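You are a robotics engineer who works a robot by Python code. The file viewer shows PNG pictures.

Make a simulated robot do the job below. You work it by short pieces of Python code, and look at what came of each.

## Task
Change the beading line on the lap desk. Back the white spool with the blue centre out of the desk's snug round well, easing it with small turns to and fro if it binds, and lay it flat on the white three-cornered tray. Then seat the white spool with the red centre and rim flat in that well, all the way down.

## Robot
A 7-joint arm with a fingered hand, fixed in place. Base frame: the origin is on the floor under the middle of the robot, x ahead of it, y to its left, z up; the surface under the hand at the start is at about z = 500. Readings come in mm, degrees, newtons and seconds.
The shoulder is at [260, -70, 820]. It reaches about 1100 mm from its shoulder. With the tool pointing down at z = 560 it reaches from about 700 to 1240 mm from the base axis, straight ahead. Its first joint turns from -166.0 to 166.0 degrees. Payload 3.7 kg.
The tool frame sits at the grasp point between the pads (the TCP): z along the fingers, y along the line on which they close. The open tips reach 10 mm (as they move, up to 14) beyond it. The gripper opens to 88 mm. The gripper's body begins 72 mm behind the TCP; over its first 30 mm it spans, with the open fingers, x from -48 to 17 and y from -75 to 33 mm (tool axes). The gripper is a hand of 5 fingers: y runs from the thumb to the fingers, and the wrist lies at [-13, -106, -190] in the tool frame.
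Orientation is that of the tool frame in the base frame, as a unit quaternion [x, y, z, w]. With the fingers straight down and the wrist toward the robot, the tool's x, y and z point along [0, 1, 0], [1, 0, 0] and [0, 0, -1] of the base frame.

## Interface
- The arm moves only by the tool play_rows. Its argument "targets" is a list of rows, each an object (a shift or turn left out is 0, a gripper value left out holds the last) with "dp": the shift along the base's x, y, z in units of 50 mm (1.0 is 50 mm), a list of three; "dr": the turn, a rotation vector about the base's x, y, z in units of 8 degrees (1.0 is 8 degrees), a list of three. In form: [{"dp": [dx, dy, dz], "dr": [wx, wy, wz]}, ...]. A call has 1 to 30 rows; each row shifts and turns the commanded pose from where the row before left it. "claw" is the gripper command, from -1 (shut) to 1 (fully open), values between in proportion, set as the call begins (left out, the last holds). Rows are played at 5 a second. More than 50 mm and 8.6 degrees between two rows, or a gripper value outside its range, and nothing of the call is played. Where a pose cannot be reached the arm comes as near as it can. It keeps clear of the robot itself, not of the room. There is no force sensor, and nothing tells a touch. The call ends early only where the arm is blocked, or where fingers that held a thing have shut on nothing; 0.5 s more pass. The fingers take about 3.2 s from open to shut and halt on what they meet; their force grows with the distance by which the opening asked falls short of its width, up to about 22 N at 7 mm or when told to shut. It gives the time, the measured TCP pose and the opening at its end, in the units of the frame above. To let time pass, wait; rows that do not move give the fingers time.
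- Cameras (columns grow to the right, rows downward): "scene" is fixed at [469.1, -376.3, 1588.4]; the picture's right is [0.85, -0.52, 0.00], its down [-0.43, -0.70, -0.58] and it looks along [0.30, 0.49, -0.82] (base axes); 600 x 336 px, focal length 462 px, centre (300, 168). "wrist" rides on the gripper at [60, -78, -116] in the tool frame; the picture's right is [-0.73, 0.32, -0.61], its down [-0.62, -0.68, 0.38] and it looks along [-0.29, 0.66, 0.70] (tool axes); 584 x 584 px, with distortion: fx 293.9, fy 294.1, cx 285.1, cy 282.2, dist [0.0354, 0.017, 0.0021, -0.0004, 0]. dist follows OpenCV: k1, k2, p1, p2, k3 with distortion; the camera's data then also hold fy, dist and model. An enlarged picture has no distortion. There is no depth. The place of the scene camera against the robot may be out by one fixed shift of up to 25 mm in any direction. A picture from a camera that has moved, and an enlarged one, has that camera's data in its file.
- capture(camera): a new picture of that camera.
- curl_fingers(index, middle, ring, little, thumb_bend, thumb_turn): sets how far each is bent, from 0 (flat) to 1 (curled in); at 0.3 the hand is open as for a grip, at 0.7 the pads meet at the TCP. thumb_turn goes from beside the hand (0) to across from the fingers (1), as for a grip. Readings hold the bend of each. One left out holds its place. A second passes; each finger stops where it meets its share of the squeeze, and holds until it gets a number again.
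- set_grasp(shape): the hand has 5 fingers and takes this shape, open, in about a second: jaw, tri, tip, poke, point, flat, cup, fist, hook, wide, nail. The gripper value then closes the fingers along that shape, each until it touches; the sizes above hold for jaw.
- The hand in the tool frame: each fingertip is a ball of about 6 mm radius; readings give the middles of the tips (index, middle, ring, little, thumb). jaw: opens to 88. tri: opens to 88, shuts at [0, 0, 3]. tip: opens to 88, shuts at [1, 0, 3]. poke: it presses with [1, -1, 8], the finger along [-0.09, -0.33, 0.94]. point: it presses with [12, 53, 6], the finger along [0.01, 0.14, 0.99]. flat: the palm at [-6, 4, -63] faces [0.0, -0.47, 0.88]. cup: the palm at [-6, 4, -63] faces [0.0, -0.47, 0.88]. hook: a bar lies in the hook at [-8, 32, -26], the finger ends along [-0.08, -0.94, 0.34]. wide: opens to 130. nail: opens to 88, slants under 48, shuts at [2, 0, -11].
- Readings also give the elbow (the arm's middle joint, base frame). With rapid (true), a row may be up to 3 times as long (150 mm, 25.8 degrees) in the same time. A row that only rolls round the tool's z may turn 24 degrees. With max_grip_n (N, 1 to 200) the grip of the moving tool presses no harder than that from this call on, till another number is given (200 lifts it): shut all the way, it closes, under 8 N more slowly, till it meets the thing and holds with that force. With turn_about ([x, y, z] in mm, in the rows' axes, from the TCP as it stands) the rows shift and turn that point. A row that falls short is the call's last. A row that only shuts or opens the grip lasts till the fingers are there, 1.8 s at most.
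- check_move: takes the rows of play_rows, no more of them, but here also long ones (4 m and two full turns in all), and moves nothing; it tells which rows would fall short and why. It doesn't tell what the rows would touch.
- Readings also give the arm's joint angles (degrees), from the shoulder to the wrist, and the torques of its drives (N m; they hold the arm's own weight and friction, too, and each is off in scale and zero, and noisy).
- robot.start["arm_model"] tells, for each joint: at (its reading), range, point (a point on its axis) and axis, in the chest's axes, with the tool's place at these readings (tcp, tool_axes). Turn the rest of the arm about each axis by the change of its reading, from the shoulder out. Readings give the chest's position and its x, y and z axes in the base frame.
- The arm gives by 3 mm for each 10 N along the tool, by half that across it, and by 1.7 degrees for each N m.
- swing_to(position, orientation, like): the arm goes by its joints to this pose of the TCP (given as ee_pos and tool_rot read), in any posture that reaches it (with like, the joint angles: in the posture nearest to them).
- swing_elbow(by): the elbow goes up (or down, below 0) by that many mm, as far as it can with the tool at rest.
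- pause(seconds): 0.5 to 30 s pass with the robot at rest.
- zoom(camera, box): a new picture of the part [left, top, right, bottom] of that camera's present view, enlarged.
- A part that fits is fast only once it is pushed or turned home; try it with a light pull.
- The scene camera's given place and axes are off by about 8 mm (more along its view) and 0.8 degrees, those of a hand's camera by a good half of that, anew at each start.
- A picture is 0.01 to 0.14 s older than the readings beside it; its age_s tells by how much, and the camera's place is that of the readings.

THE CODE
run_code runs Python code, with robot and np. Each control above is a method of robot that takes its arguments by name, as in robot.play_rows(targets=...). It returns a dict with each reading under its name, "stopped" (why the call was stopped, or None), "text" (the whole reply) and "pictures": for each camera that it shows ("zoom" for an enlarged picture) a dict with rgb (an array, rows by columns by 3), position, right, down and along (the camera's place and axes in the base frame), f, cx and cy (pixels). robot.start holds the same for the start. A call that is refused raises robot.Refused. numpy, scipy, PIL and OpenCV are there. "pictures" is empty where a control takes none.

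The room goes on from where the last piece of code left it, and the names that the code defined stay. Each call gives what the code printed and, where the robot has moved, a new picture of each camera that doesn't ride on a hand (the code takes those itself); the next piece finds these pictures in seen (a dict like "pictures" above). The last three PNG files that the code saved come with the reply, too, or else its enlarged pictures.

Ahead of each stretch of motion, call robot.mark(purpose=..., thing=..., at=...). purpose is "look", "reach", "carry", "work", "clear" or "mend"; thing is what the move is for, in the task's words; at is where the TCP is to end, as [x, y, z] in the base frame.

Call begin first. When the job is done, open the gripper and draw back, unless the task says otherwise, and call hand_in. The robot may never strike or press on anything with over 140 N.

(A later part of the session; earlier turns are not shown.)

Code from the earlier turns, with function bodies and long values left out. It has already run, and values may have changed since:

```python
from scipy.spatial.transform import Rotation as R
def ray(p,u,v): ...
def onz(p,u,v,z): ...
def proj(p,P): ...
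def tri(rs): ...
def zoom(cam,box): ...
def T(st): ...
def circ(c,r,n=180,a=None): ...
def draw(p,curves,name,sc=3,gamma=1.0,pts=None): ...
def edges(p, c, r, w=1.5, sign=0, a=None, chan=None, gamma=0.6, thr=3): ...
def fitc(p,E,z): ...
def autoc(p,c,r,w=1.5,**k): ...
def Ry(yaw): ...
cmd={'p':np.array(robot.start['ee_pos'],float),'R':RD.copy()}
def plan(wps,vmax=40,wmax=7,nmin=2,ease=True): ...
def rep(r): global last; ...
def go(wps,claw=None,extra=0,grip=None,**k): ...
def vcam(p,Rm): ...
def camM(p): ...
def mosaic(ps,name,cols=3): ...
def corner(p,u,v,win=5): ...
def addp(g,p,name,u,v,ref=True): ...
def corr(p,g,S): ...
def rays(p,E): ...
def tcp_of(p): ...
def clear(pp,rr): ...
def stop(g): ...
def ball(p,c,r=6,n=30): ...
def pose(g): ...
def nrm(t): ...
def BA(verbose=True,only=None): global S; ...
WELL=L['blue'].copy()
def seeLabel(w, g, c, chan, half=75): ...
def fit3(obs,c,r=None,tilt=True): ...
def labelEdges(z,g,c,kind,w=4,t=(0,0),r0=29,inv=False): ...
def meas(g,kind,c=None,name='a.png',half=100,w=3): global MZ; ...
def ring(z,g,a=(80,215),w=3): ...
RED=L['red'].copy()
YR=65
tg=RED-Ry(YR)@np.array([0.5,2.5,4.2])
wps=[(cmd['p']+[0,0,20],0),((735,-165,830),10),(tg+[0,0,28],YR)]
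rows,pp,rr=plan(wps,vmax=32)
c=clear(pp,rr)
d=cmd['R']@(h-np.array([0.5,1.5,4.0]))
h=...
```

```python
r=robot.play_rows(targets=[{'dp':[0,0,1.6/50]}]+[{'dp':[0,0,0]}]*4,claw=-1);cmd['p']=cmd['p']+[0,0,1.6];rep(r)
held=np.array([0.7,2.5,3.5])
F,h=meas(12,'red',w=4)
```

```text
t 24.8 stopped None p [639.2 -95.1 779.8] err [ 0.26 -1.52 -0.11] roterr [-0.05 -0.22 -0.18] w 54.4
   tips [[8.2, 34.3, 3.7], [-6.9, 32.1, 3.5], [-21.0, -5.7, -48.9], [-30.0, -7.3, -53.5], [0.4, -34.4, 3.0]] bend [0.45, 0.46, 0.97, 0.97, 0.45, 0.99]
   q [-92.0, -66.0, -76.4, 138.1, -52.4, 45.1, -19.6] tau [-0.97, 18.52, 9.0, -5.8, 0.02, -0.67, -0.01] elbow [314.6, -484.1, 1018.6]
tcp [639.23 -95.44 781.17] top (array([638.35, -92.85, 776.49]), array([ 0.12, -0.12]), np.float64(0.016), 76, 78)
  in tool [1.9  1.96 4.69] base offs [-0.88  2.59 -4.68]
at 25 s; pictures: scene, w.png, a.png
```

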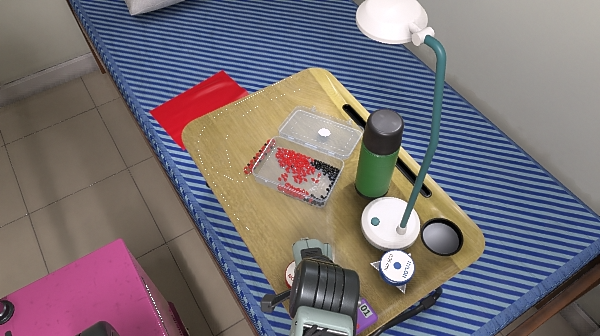

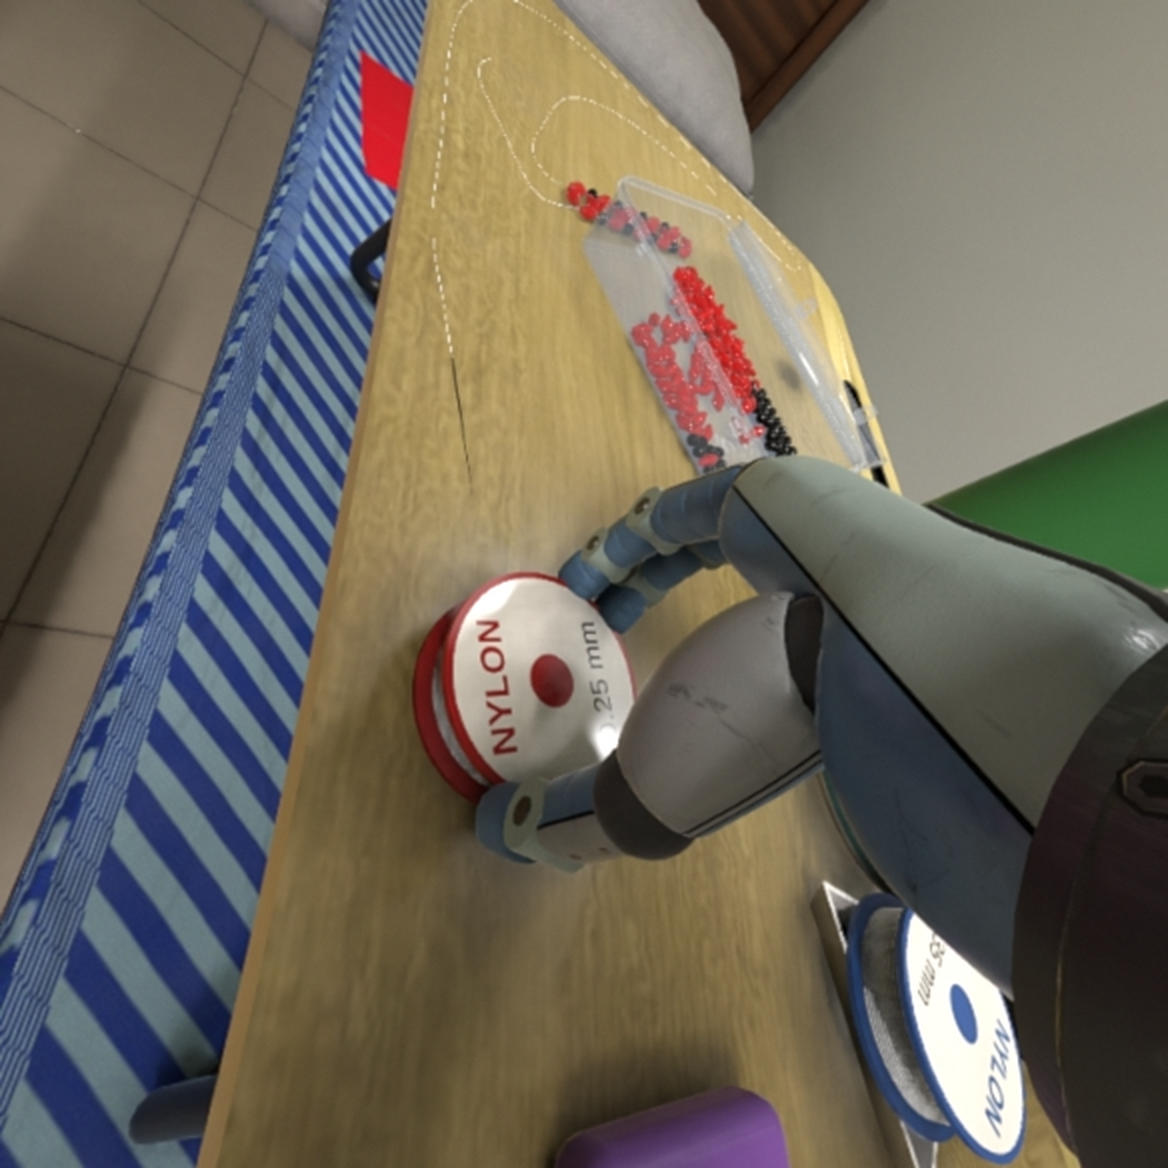

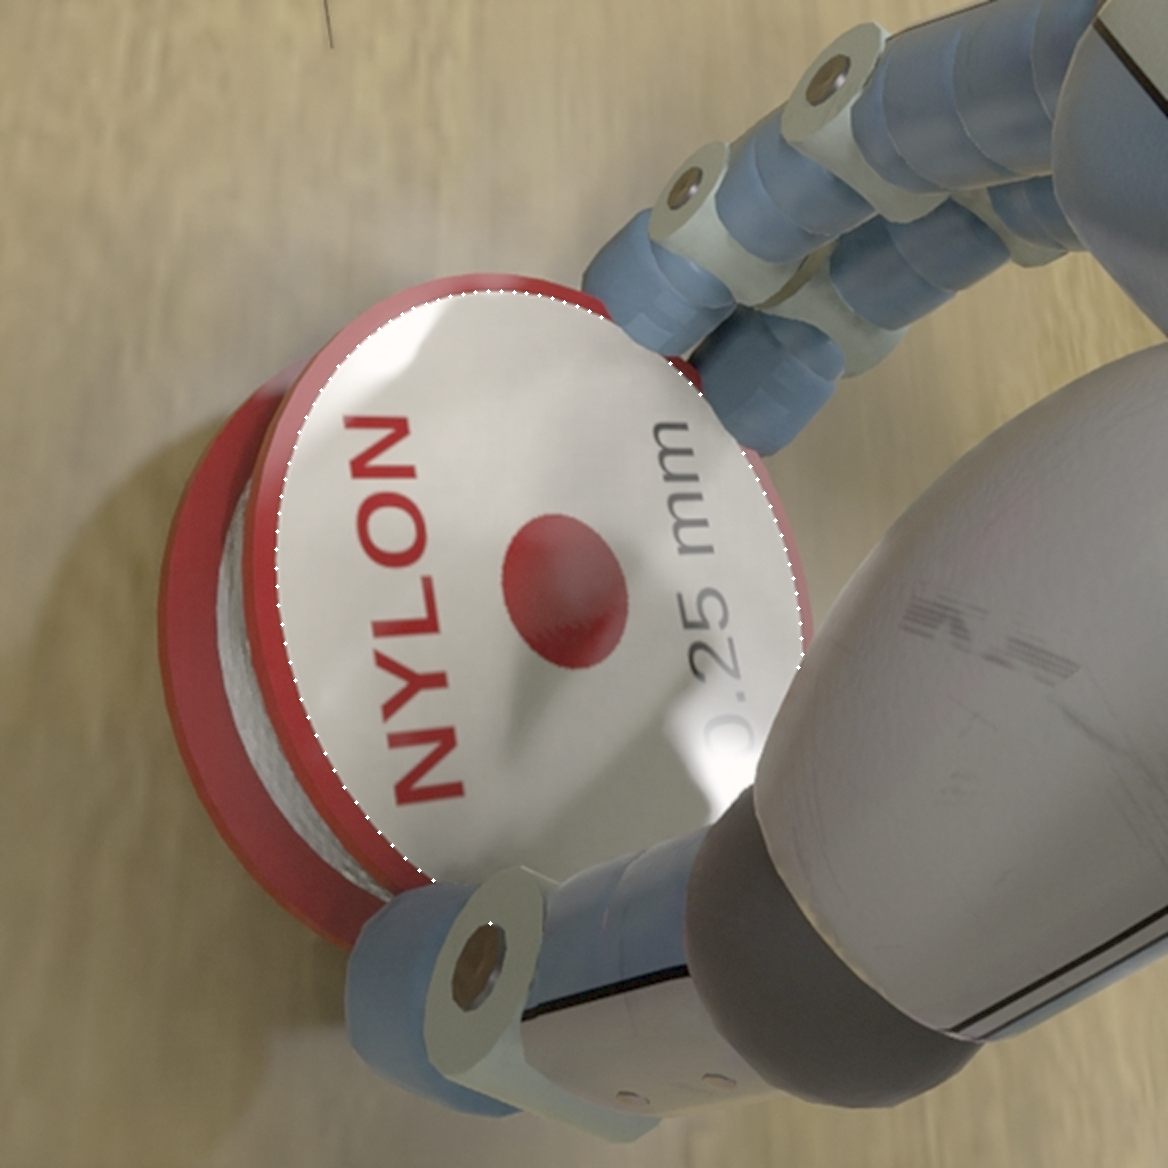

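```python
held=h
tg=WELL-Ry(57)@held
robot.mark(purpose='carry',thing='white spool with the red centre and rim',at=tg.round(1).tolist())
go([(cmd['p']+[0,0,14],YR)],vmax=7)
F,h=meas(13,'red')
if np.linalg.norm(h-held)<1.5 and np.linalg.norm(F[1])<3:
    held=h;tg=WELL-Ry(57)@held
    wps=[((665,-125,828),64),((755,-208,840),60),((845,-226,835),57),((897,-190,818),57),(tg+[-1.3,1.0,24],57)]
    rows,pp,rr=plan(wps,vmax=30);c=clear(pp,rr);print(c)
    print(np.c_[pp,np.linalg.norm(pp[:,:2]-[838.7,-95],axis=1)-88,np.linalg.norm(pp[:,:2]-[788.4,-176],axis=1)-62])
    assert min(x[0] for x in c)>=20 and 'every row is in reach' in robot.check_move(targets=rows)['text']
    go(wps,vmax=30)
    F,h=meas(14,'red',half=115);c=ring(*MZ[:2]);print('spool - ring',F[0]-c)
```

```text
t 25.7 stopped None p [639.8 -95.  795.5] err [ 0.86 -1.42  1.59] roterr [-0.05 -0.22 -0.18] w 49.1
   tips [[8.6, 33.4, 2.8], [-7.0, 29.8, 3.0], [-21.4, -6.6, -52.5], [-30.2, -5.7, -58.6], [0.4, -34.4, 3.0]] bend [0.45, 0.48, 1.0, 1.0, 0.49, 1.0]
   q [-91.6, -65.6, -74.4, 137.1, -50.4, 46.6, -20.1] tau [-0.23, 17.41, 9.12, -6.7, 0.12, -0.58, -0.09] elbow [311.8, -486.5, 1023.7]
tcp [640.35 -96.34 794.31] top (array([636.63, -92.73, 789.38]), array([-3.78,  1.84]), np.float64(0.016), 80, 85)
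  in tool [4.91 1.68 4.93] base offs [-3.72  3.61 -4.94]
at 26 s; pictures: scene, w.png, a.png
```

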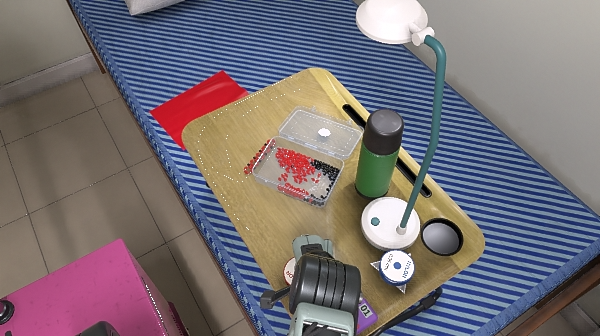

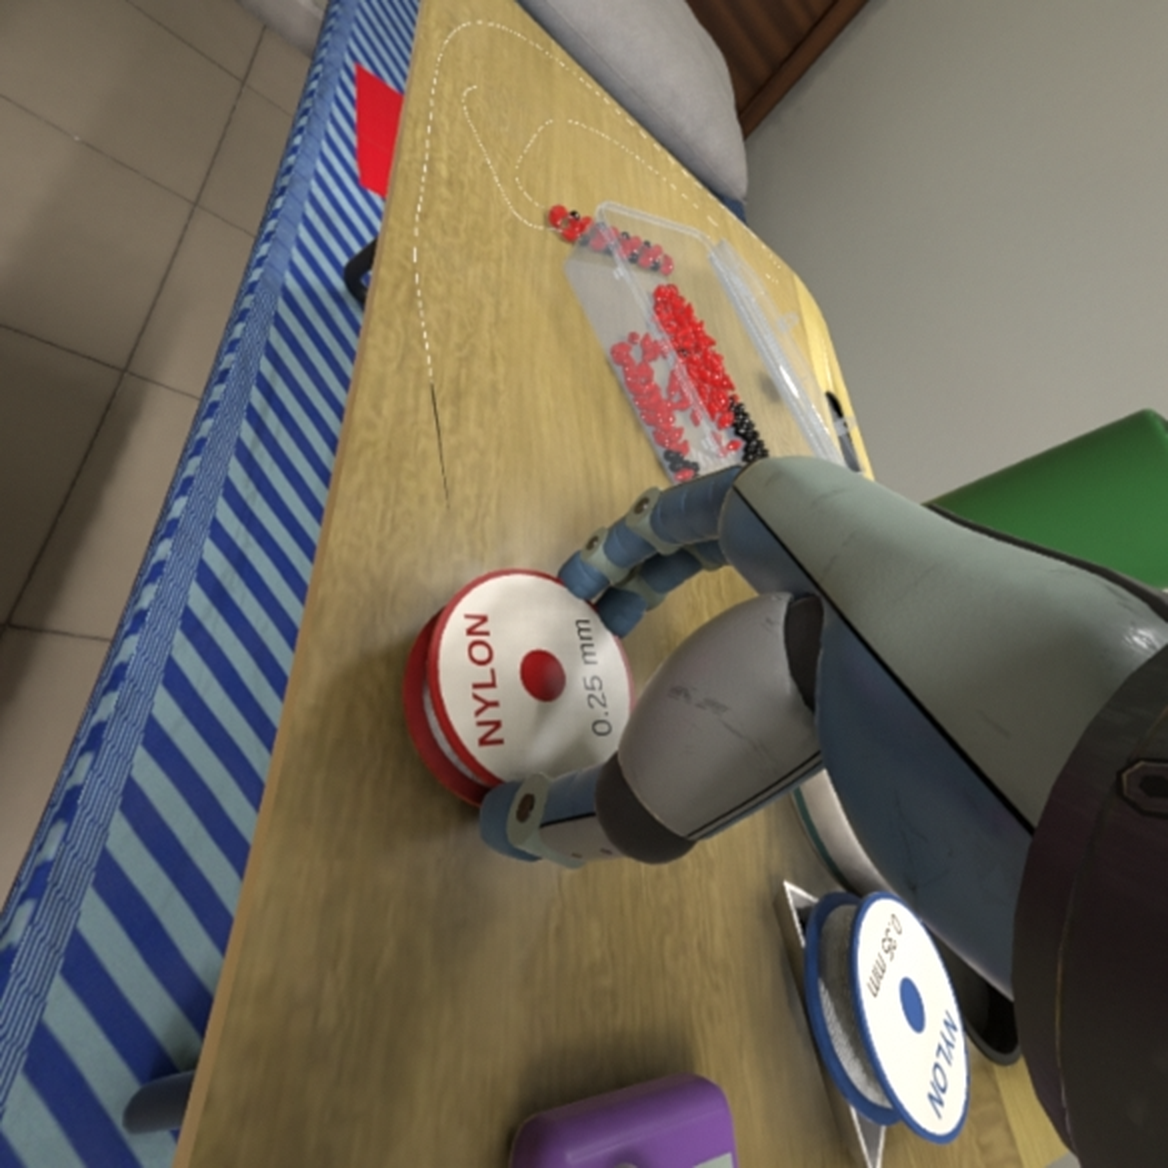

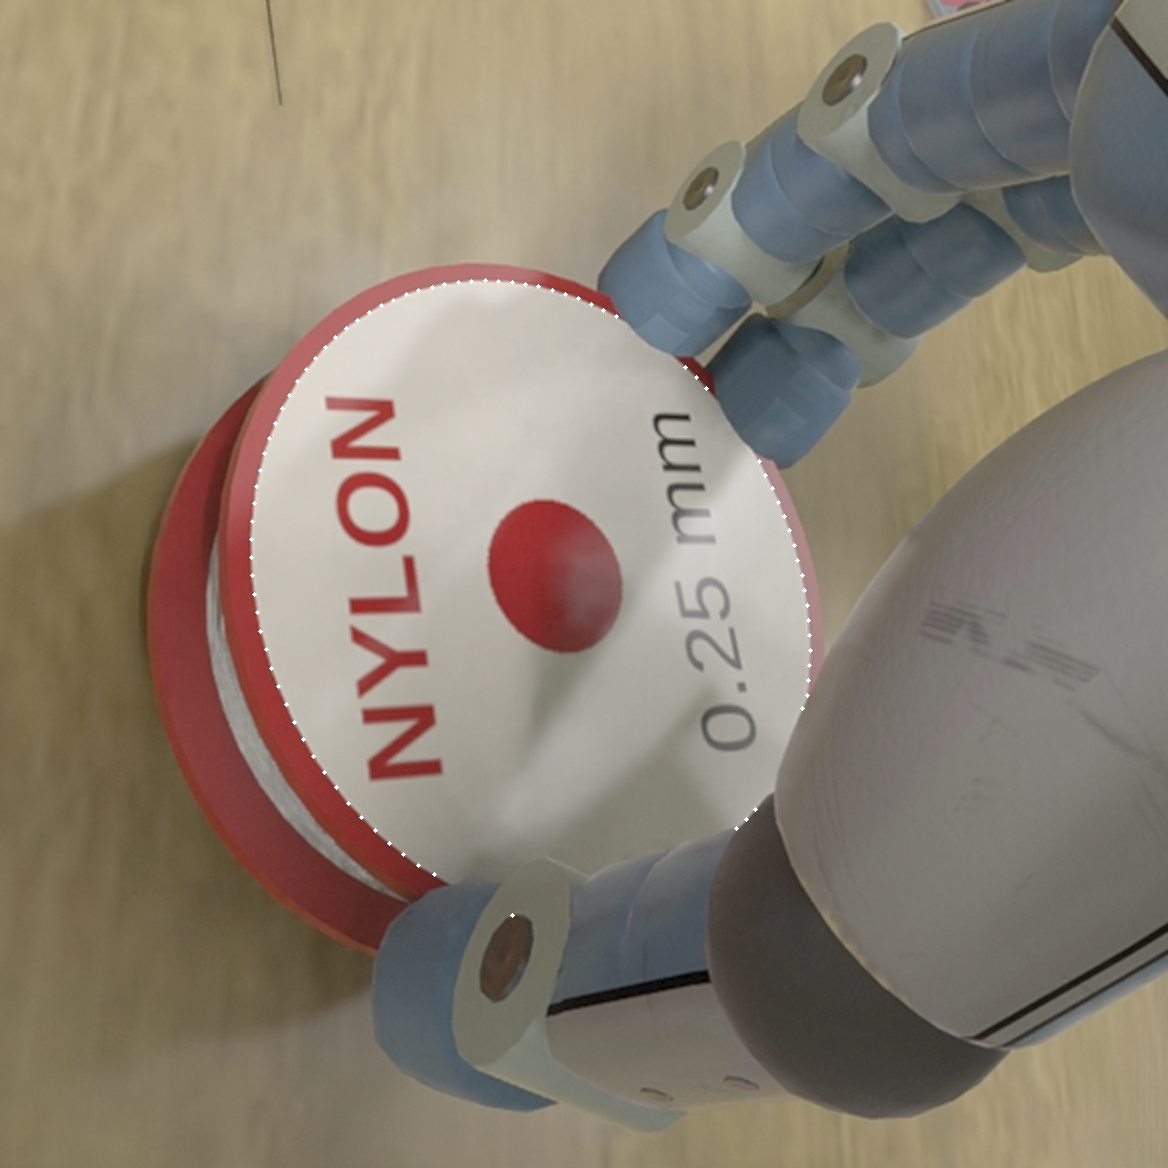

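```python
held=h
F,h=meas(14,'red')
rep(robot.pause(seconds=0.6))
F,h=meas(15,'red')
```

```text
tcp [640.35 -96.34 794.31] top (array([636.64, -92.74, 789.36]), array([-3.78,  1.84]), np.float64(0.017), 80, 85)
  in tool [4.9  1.67 4.95] base offs [-3.71  3.6  -4.95]
t 26.3 stopped None p [639.7 -95.  795.2] err [ 0.76 -1.42  1.29] roterr [-0.05 -0.22 -0.18] w 49.1
   tips [[8.6, 33.4, 2.8], [-7.0, 29.8, 3.0], [-21.2, -5.0, -54.5], [-30.3, -4.0, -58.1], [0.4, -34.4, 3.0]] bend [0.45, 0.48, 1.0, 1.0, 0.49, 1.0]
   q [-91.6, -65.6, -74.4, 137.2, -50.4, 46.6, -20.1] tau [-0.33, 17.95, 9.12, -6.29, 0.07, -0.63, -0.1] elbow [311.8, -486.5, 1023.7]
tcp [640.15 -96.39 794.05] top (array([636.41, -92.79, 789.12]), array([-3.74,  1.86]), np.float64(0.023), 80, 83)
  in tool [4.92 1.67 4.93] base offs [-3.74  3.61 -4.93]
at 26 s; pictures: scene, w.png, a.png
```

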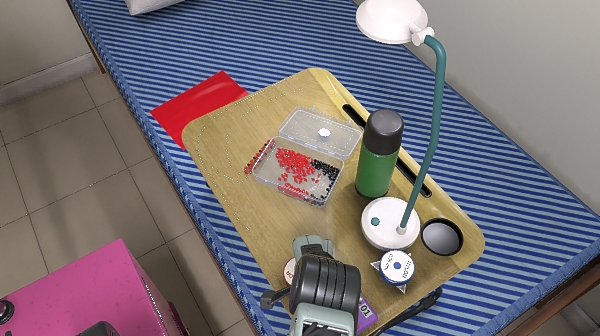

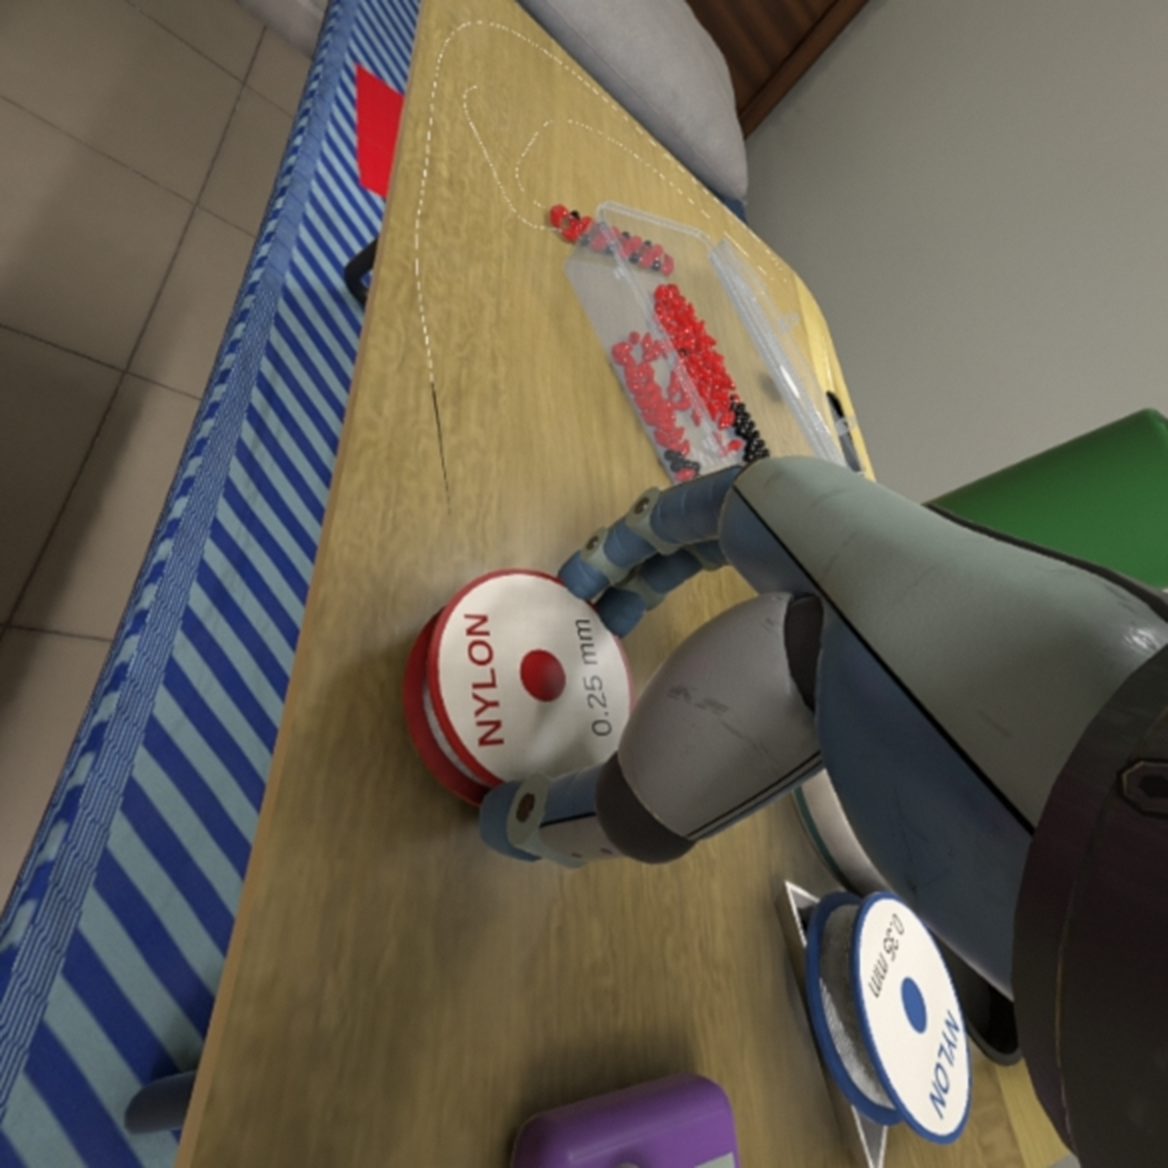

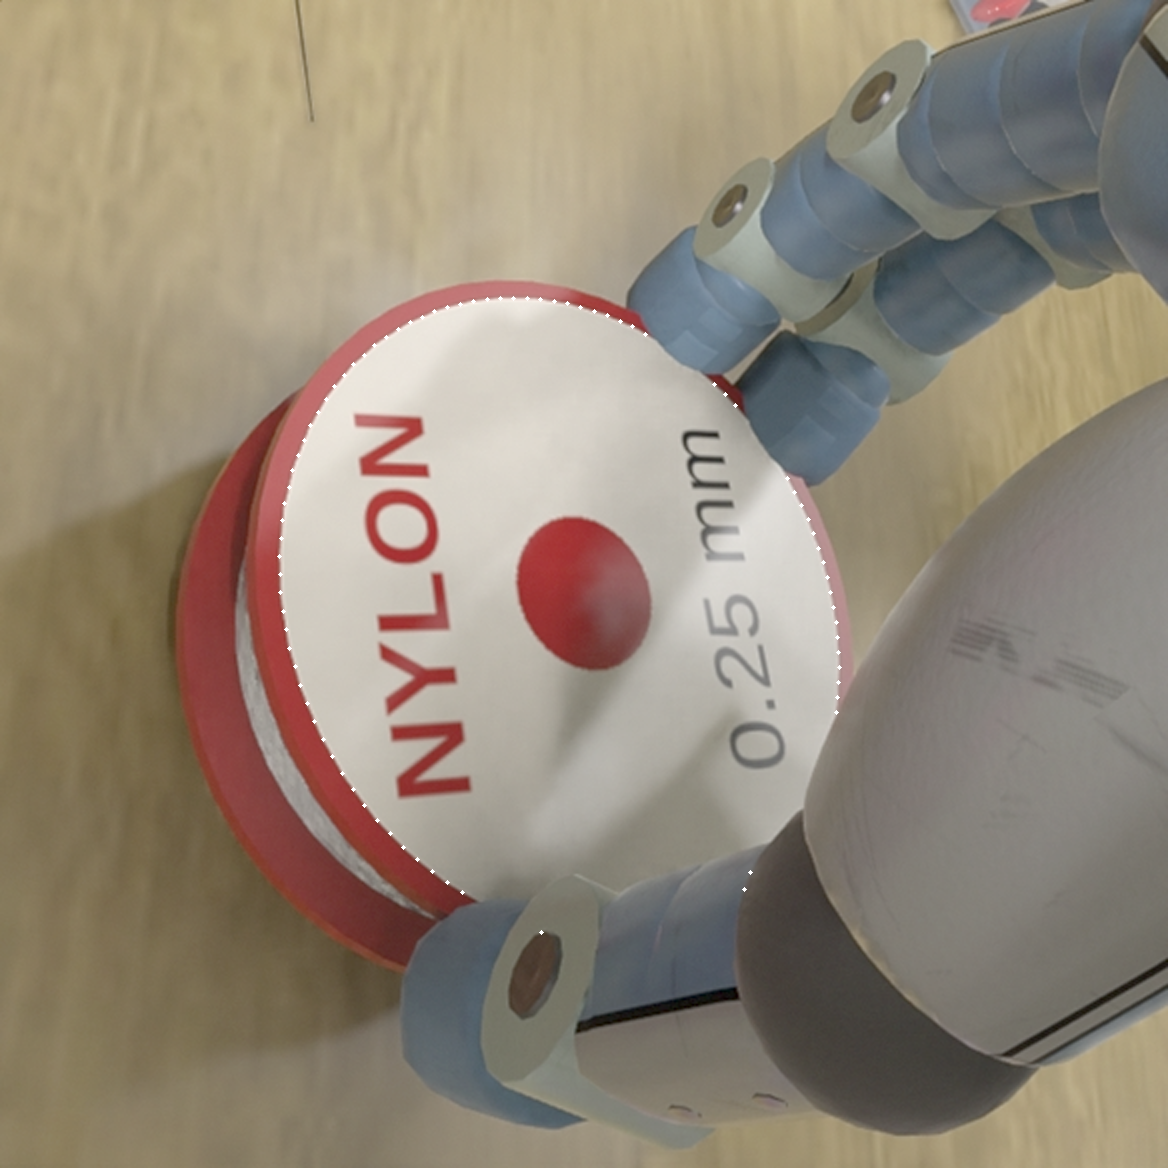

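```python
held=h
nt=pose(15)[1].T@nrm(F[1])
def level(R0_,nt):
    n=R0_@nt;ax=np.cross(n,[0,0,1.]);return R.from_rotvec(ax/np.linalg.norm(ax)*np.arcsin(np.linalg.norm(ax))).as_matrix()@R0_
RF=level(Ry(57),nt);tg=WELL-RF@held;print(tg)
robot.mark(purpose='carry',thing='white spool with the red centre and rim',at=tg.round(1).tolist())
wps=[((668,-127,824),64),((758,-208,838),level(Ry(60),nt)),((848,-226,833),RF),((900,-192,817),RF),(tg+[-1.3,1.0,22],RF)]
rows,pp,rr=plan(wps,vmax=28);c=clear(pp,rr);print(c)
sp=pp+RF@held
print(np.c_[pp,np.linalg.norm(sp[:,:2]-[838.7,-95],axis=1)-88,np.linalg.norm(sp[:,:2]-[788.4,-176],axis=1)-62])
assert min(x[0] for x in c)>=20 and 'every row is in reach' in robot.check_move(targets=rows)['text']
go(wps,vmax=28)
F,h=meas(16,'red',half=115);c=ring(*MZ[:2]);print('spool - ring',F[0]-c)
```

```text
[ 915.08 -171.86  769.5 ]
[(139, 255), (133, 252), (118, 242), (96, 229), (73, 216), (53, 204), (42, 191), (43, 178), (41, 164), (34, 149), (38, 130), (49, 106), (59, 81), (62, 62), (61, 52), (61, 49)]
[[ 638.94  -93.58  793.91  115.33  113.81]
 [ 643.22  -98.53  799.06  110.97  107.66]
 [ 653.77 -110.71  811.08  100.77   92.66]
 [ 670.23 -129.53  825.56   86.6    69.82]
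 [ 688.56 -149.81  834.26   73.73   45.73]
 [ 709.02 -170.45  838.19   63.     21.45]
 [ 731.78 -190.1   838.93   54.97   -1.09]
 [ 757.   -207.41  838.04   49.66  -17.8 ]
 [ 784.64 -220.88  836.84   46.53  -20.76]
 [ 813.68 -228.29  835.39   44.12   -9.28]
 [ 842.84 -227.27  833.43   39.99    7.31]
 [ 870.57 -216.19  830.26   32.3    24.49]
 [ 893.51 -198.85  822.23   24.01   41.3 ]
 [ 906.55 -183.3   807.86   17.84   52.7 ]
 [ 911.95 -174.22  796.12   14.39   58.21]
 [ 913.78 -170.86  791.5    13.24   60.25]]
t 29.8 stopped None p [ 913.8 -171.3  792. ] err [ 0.02 -0.44  0.5 ] roterr [ 0.11  0.1  -0.03] w 49.1
   tips [[8.6, 33.4, 2.8], [-7.0, 29.8, 3.0], [-21.1, -4.5, -55.4], [-30.3, -4.0, -58.1], [0.4, -34.4, 3.0]] bend [0.45, 0.48, 1.0, 1.0, 0.49, 1.0]
   q [-117.0, -69.7, -91.0, 92.5, -46.4, 57.7, -33.8] tau [-0.62, 26.16, 12.28, -5.32, 0.28, -0.53, -0.13] elbow [493.9, -441.2, 980.7]
tcp [ 915.9  -172.51  793.04] top (array([ 912.4 , -168.24,  788.55]), array([-0.06, -0.16]), np.float64(0.022), 80, 84)
  in tool [4.92 1.64 4.87] base offs [-3.5   4.26 -4.49]
ring (array([ 912.61, -168.94,  758.41]), array([0., 0.]), np.float64(0.035), 62, 64) in tool [ 2.15  0.97 34.89]
spool - ring [-0.22  0.7  30.14]
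at 30 s; pictures: scene, w.png, a.png
```

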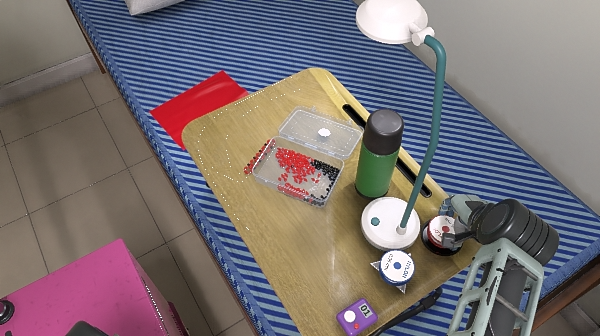

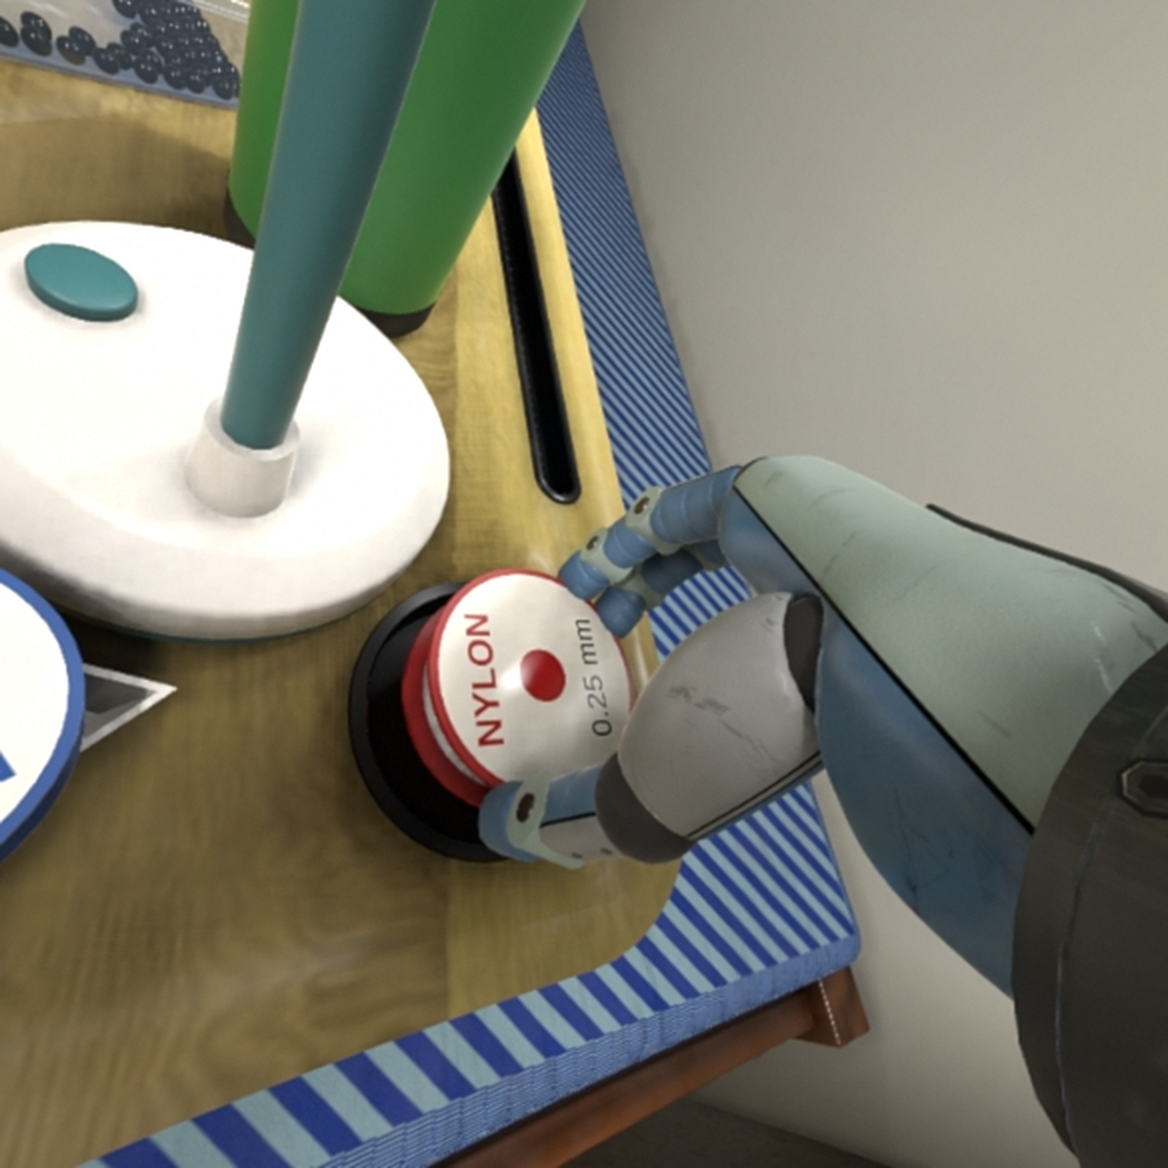

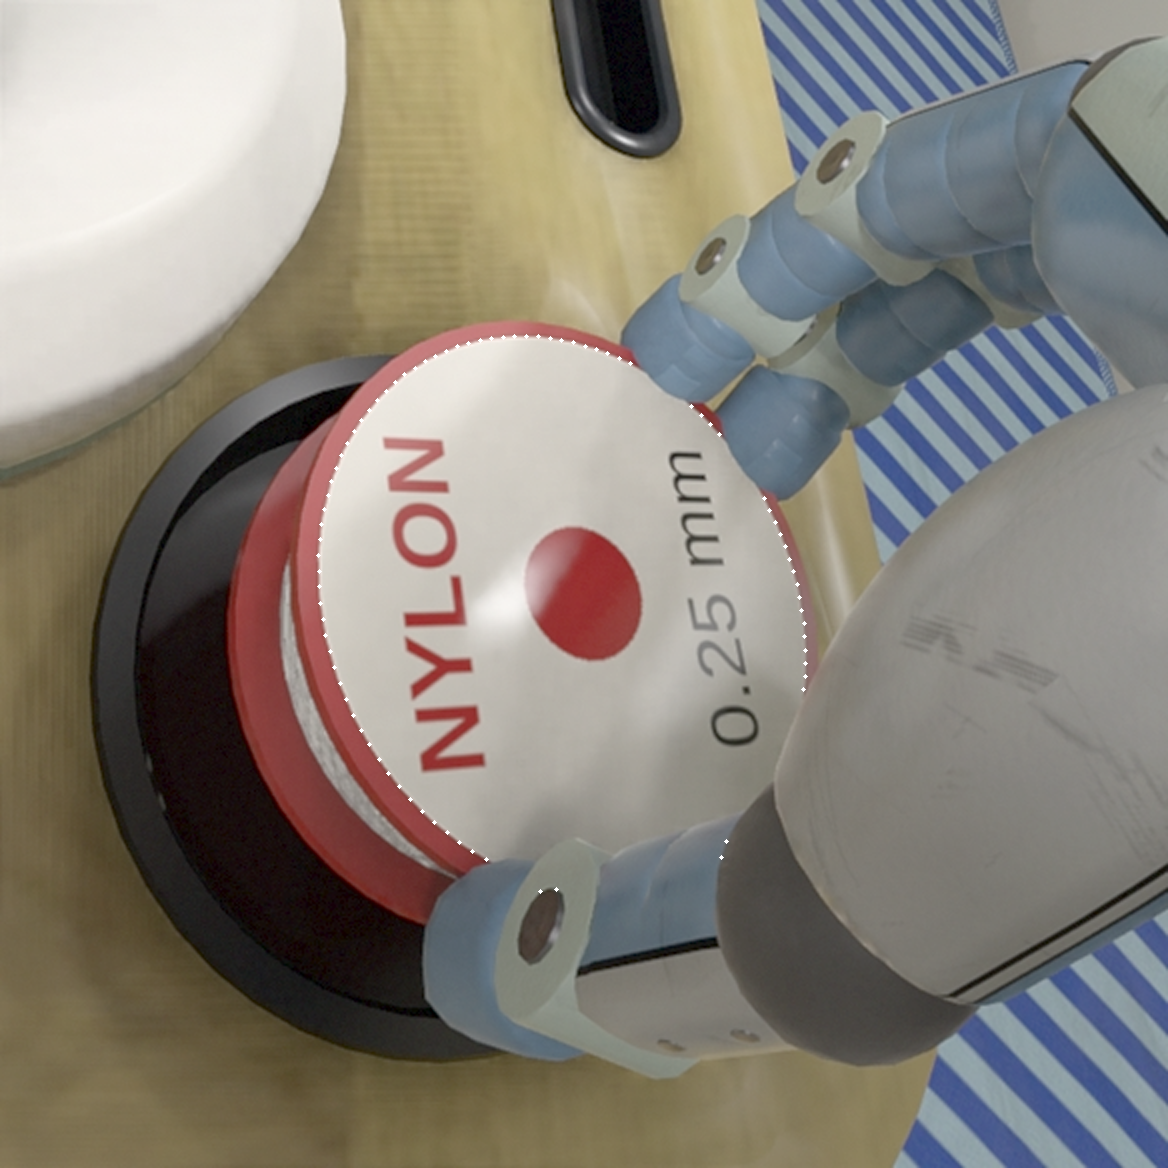

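```python
held=h
robot.mark(purpose='work',thing='white spool with the red centre and rim',at=tg.round(1).tolist())
go([(cmd['p']+[0,-0.4,-25],RF)],vmax=6)
F,h=meas(17,'red',half=105);c=ring(*MZ[:2]);print('spool - ring',F[0]-c)
```

```text
t 31.5 stopped None p [ 914.2 -171.7  769.4] err [ 0.42 -0.44  2.9 ] roterr [ 0.    0.14 -0.02] w 50.9
   tips [[8.6, 33.4, 2.8], [-7.0, 29.8, 3.0], [-21.1, -4.5, -55.4], [-30.3, -4.0, -58.1], [0.4, -34.3, 2.3]] bend [0.45, 0.48, 1.0, 1.0, 0.49, 0.99]
   q [-117.1, -69.6, -93.9, 93.4, -45.7, 55.1, -35.3] tau [-0.48, 24.56, 9.02, -4.16, -0.19, -0.13, -0.11] elbow [497.3, -438.7, 979.7]
tcp [ 915.43 -171.3   769.65] top (array([ 911.33, -166.75,  765.21]), array([ 0.35, -0.13]), np.float64(0.019), 80, 84)
  in tool [5.55 1.57 4.89] base offs [-4.1   4.55 -4.44]
ring (array([ 911.7 , -166.45,  757.99]), array([0., 0.]), np.float64(0.027), 70, 70) in tool [ 4.86  2.   12.07]
spool - ring [-0.37 -0.3   7.22]
at 31 s; pictures: scene, w.png, a.png
```

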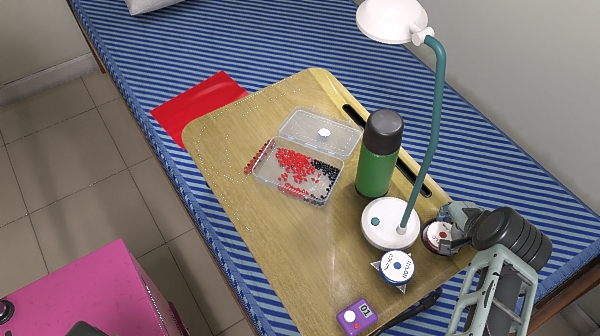

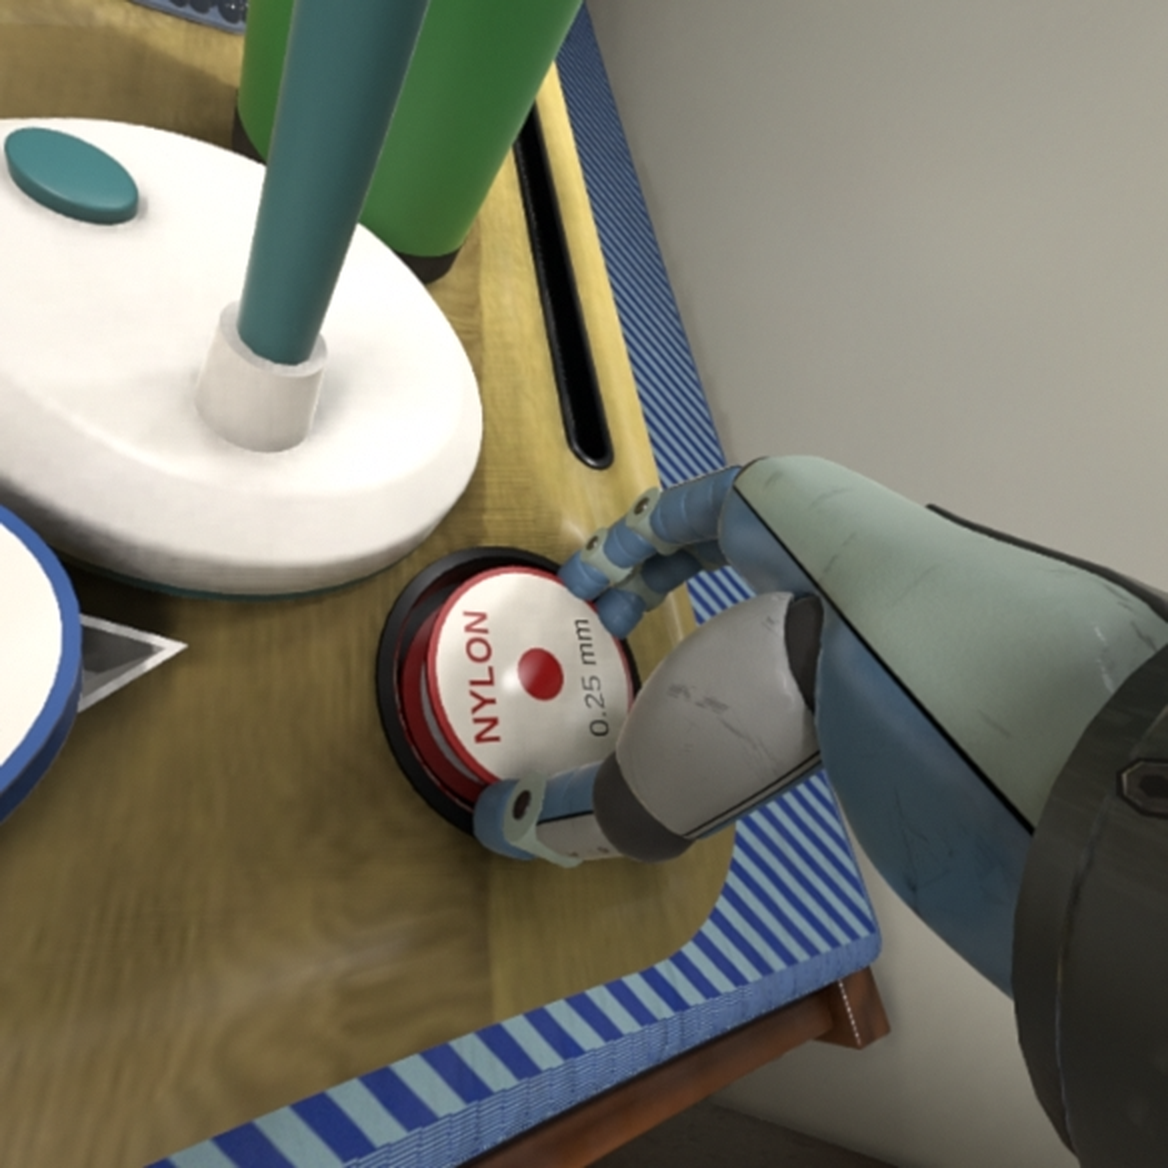

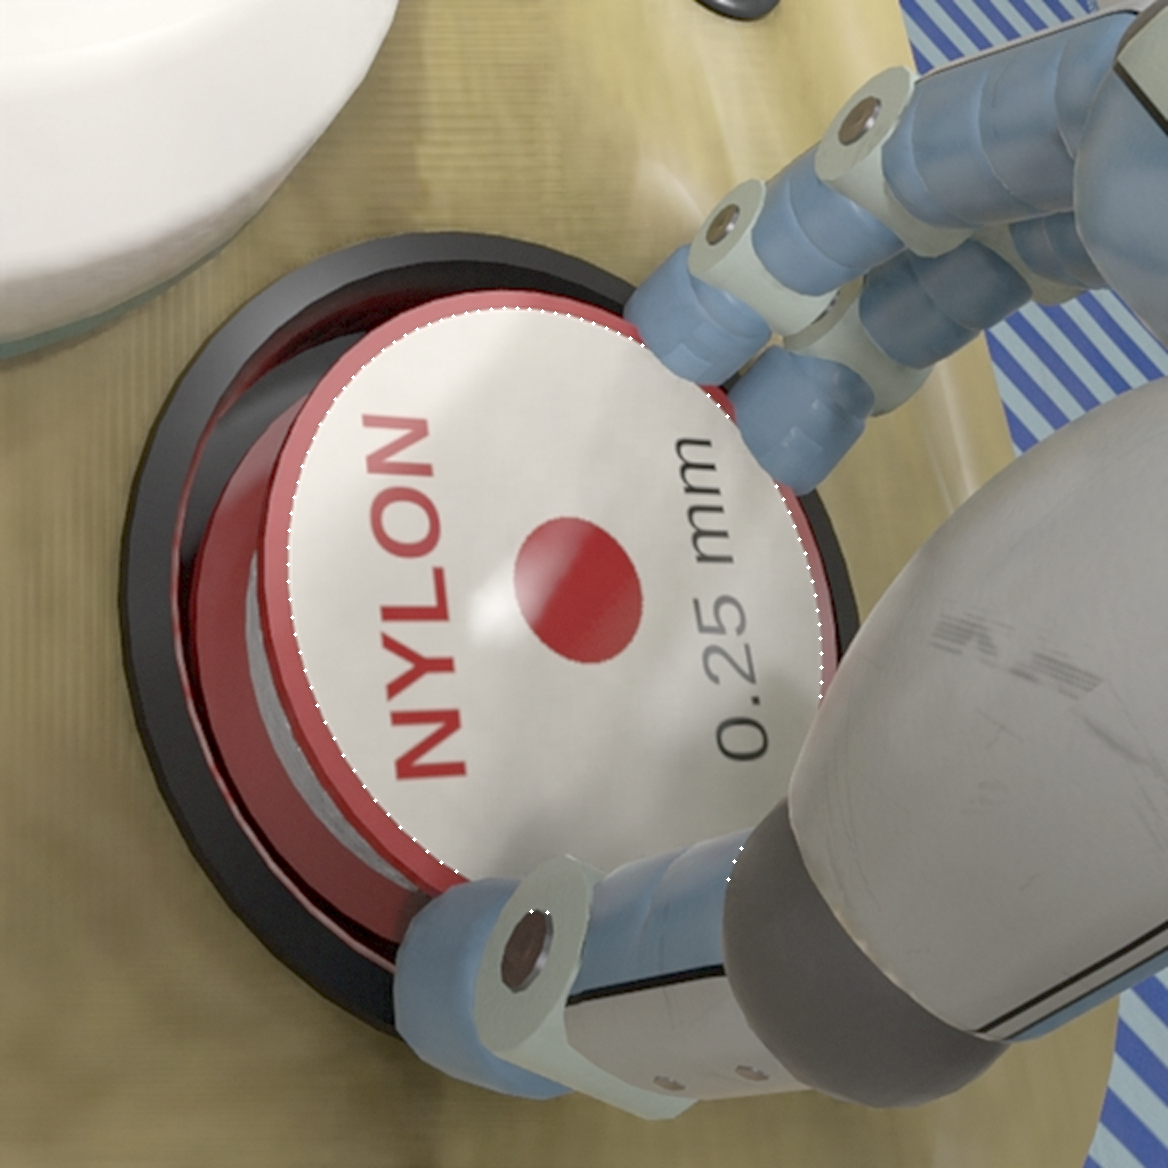

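```python
held=h
robot.mark(purpose='clear',thing='white spool with the red centre and rim',at=[915,-250,880])
rep(robot.play_rows(targets=[{'dp':[0,0,0]}],claw=0.85))
F,h=meas(18,'red',half=105);c=ring(*MZ[:2]);print('spool - ring',F[0]-c)
```

```text
t 33.8 stopped None p [ 915.7 -170.4  768.9] err [1.92 0.86 2.4 ] roterr [ 0.19 -0.04 -0.03] w 81.4
   tips [[7.5, 47.1, 2.9], [-7.3, 52.3, 2.3], [-21.4, -6.0, -47.9], [-30.9, -5.5, -52.6], [-0.1, -48.8, 2.1]] bend [0.33, 0.28, 0.95, 0.97, 0.34, 0.97]
   q [-117.1, -69.8, -93.9, 93.6, -45.7, 54.8, -35.3] tau [0.88, 24.04, 9.49, -4.2, -0.12, -0.04, -0.13] elbow [494.5, -441.4, 976.6]
tcp [ 915.34 -172.13  769.04] top (array([ 910.5 , -169.05,  765.03]), array([-0.08, -0.23]), np.float64(0.02), 92, 93)
  in tool [ 5.42 -0.08  4.42] base offs [-4.83  3.08 -4.01]
ring (array([ 911.64, -168.48,  758.51]), array([0., 0.]), np.float64(0.027), 70, 70) in tool [ 4.29  0.95 10.89]
spool - ring [-1.13 -0.57  6.52]
at 34 s; pictures: scene, w.png, a.png
```

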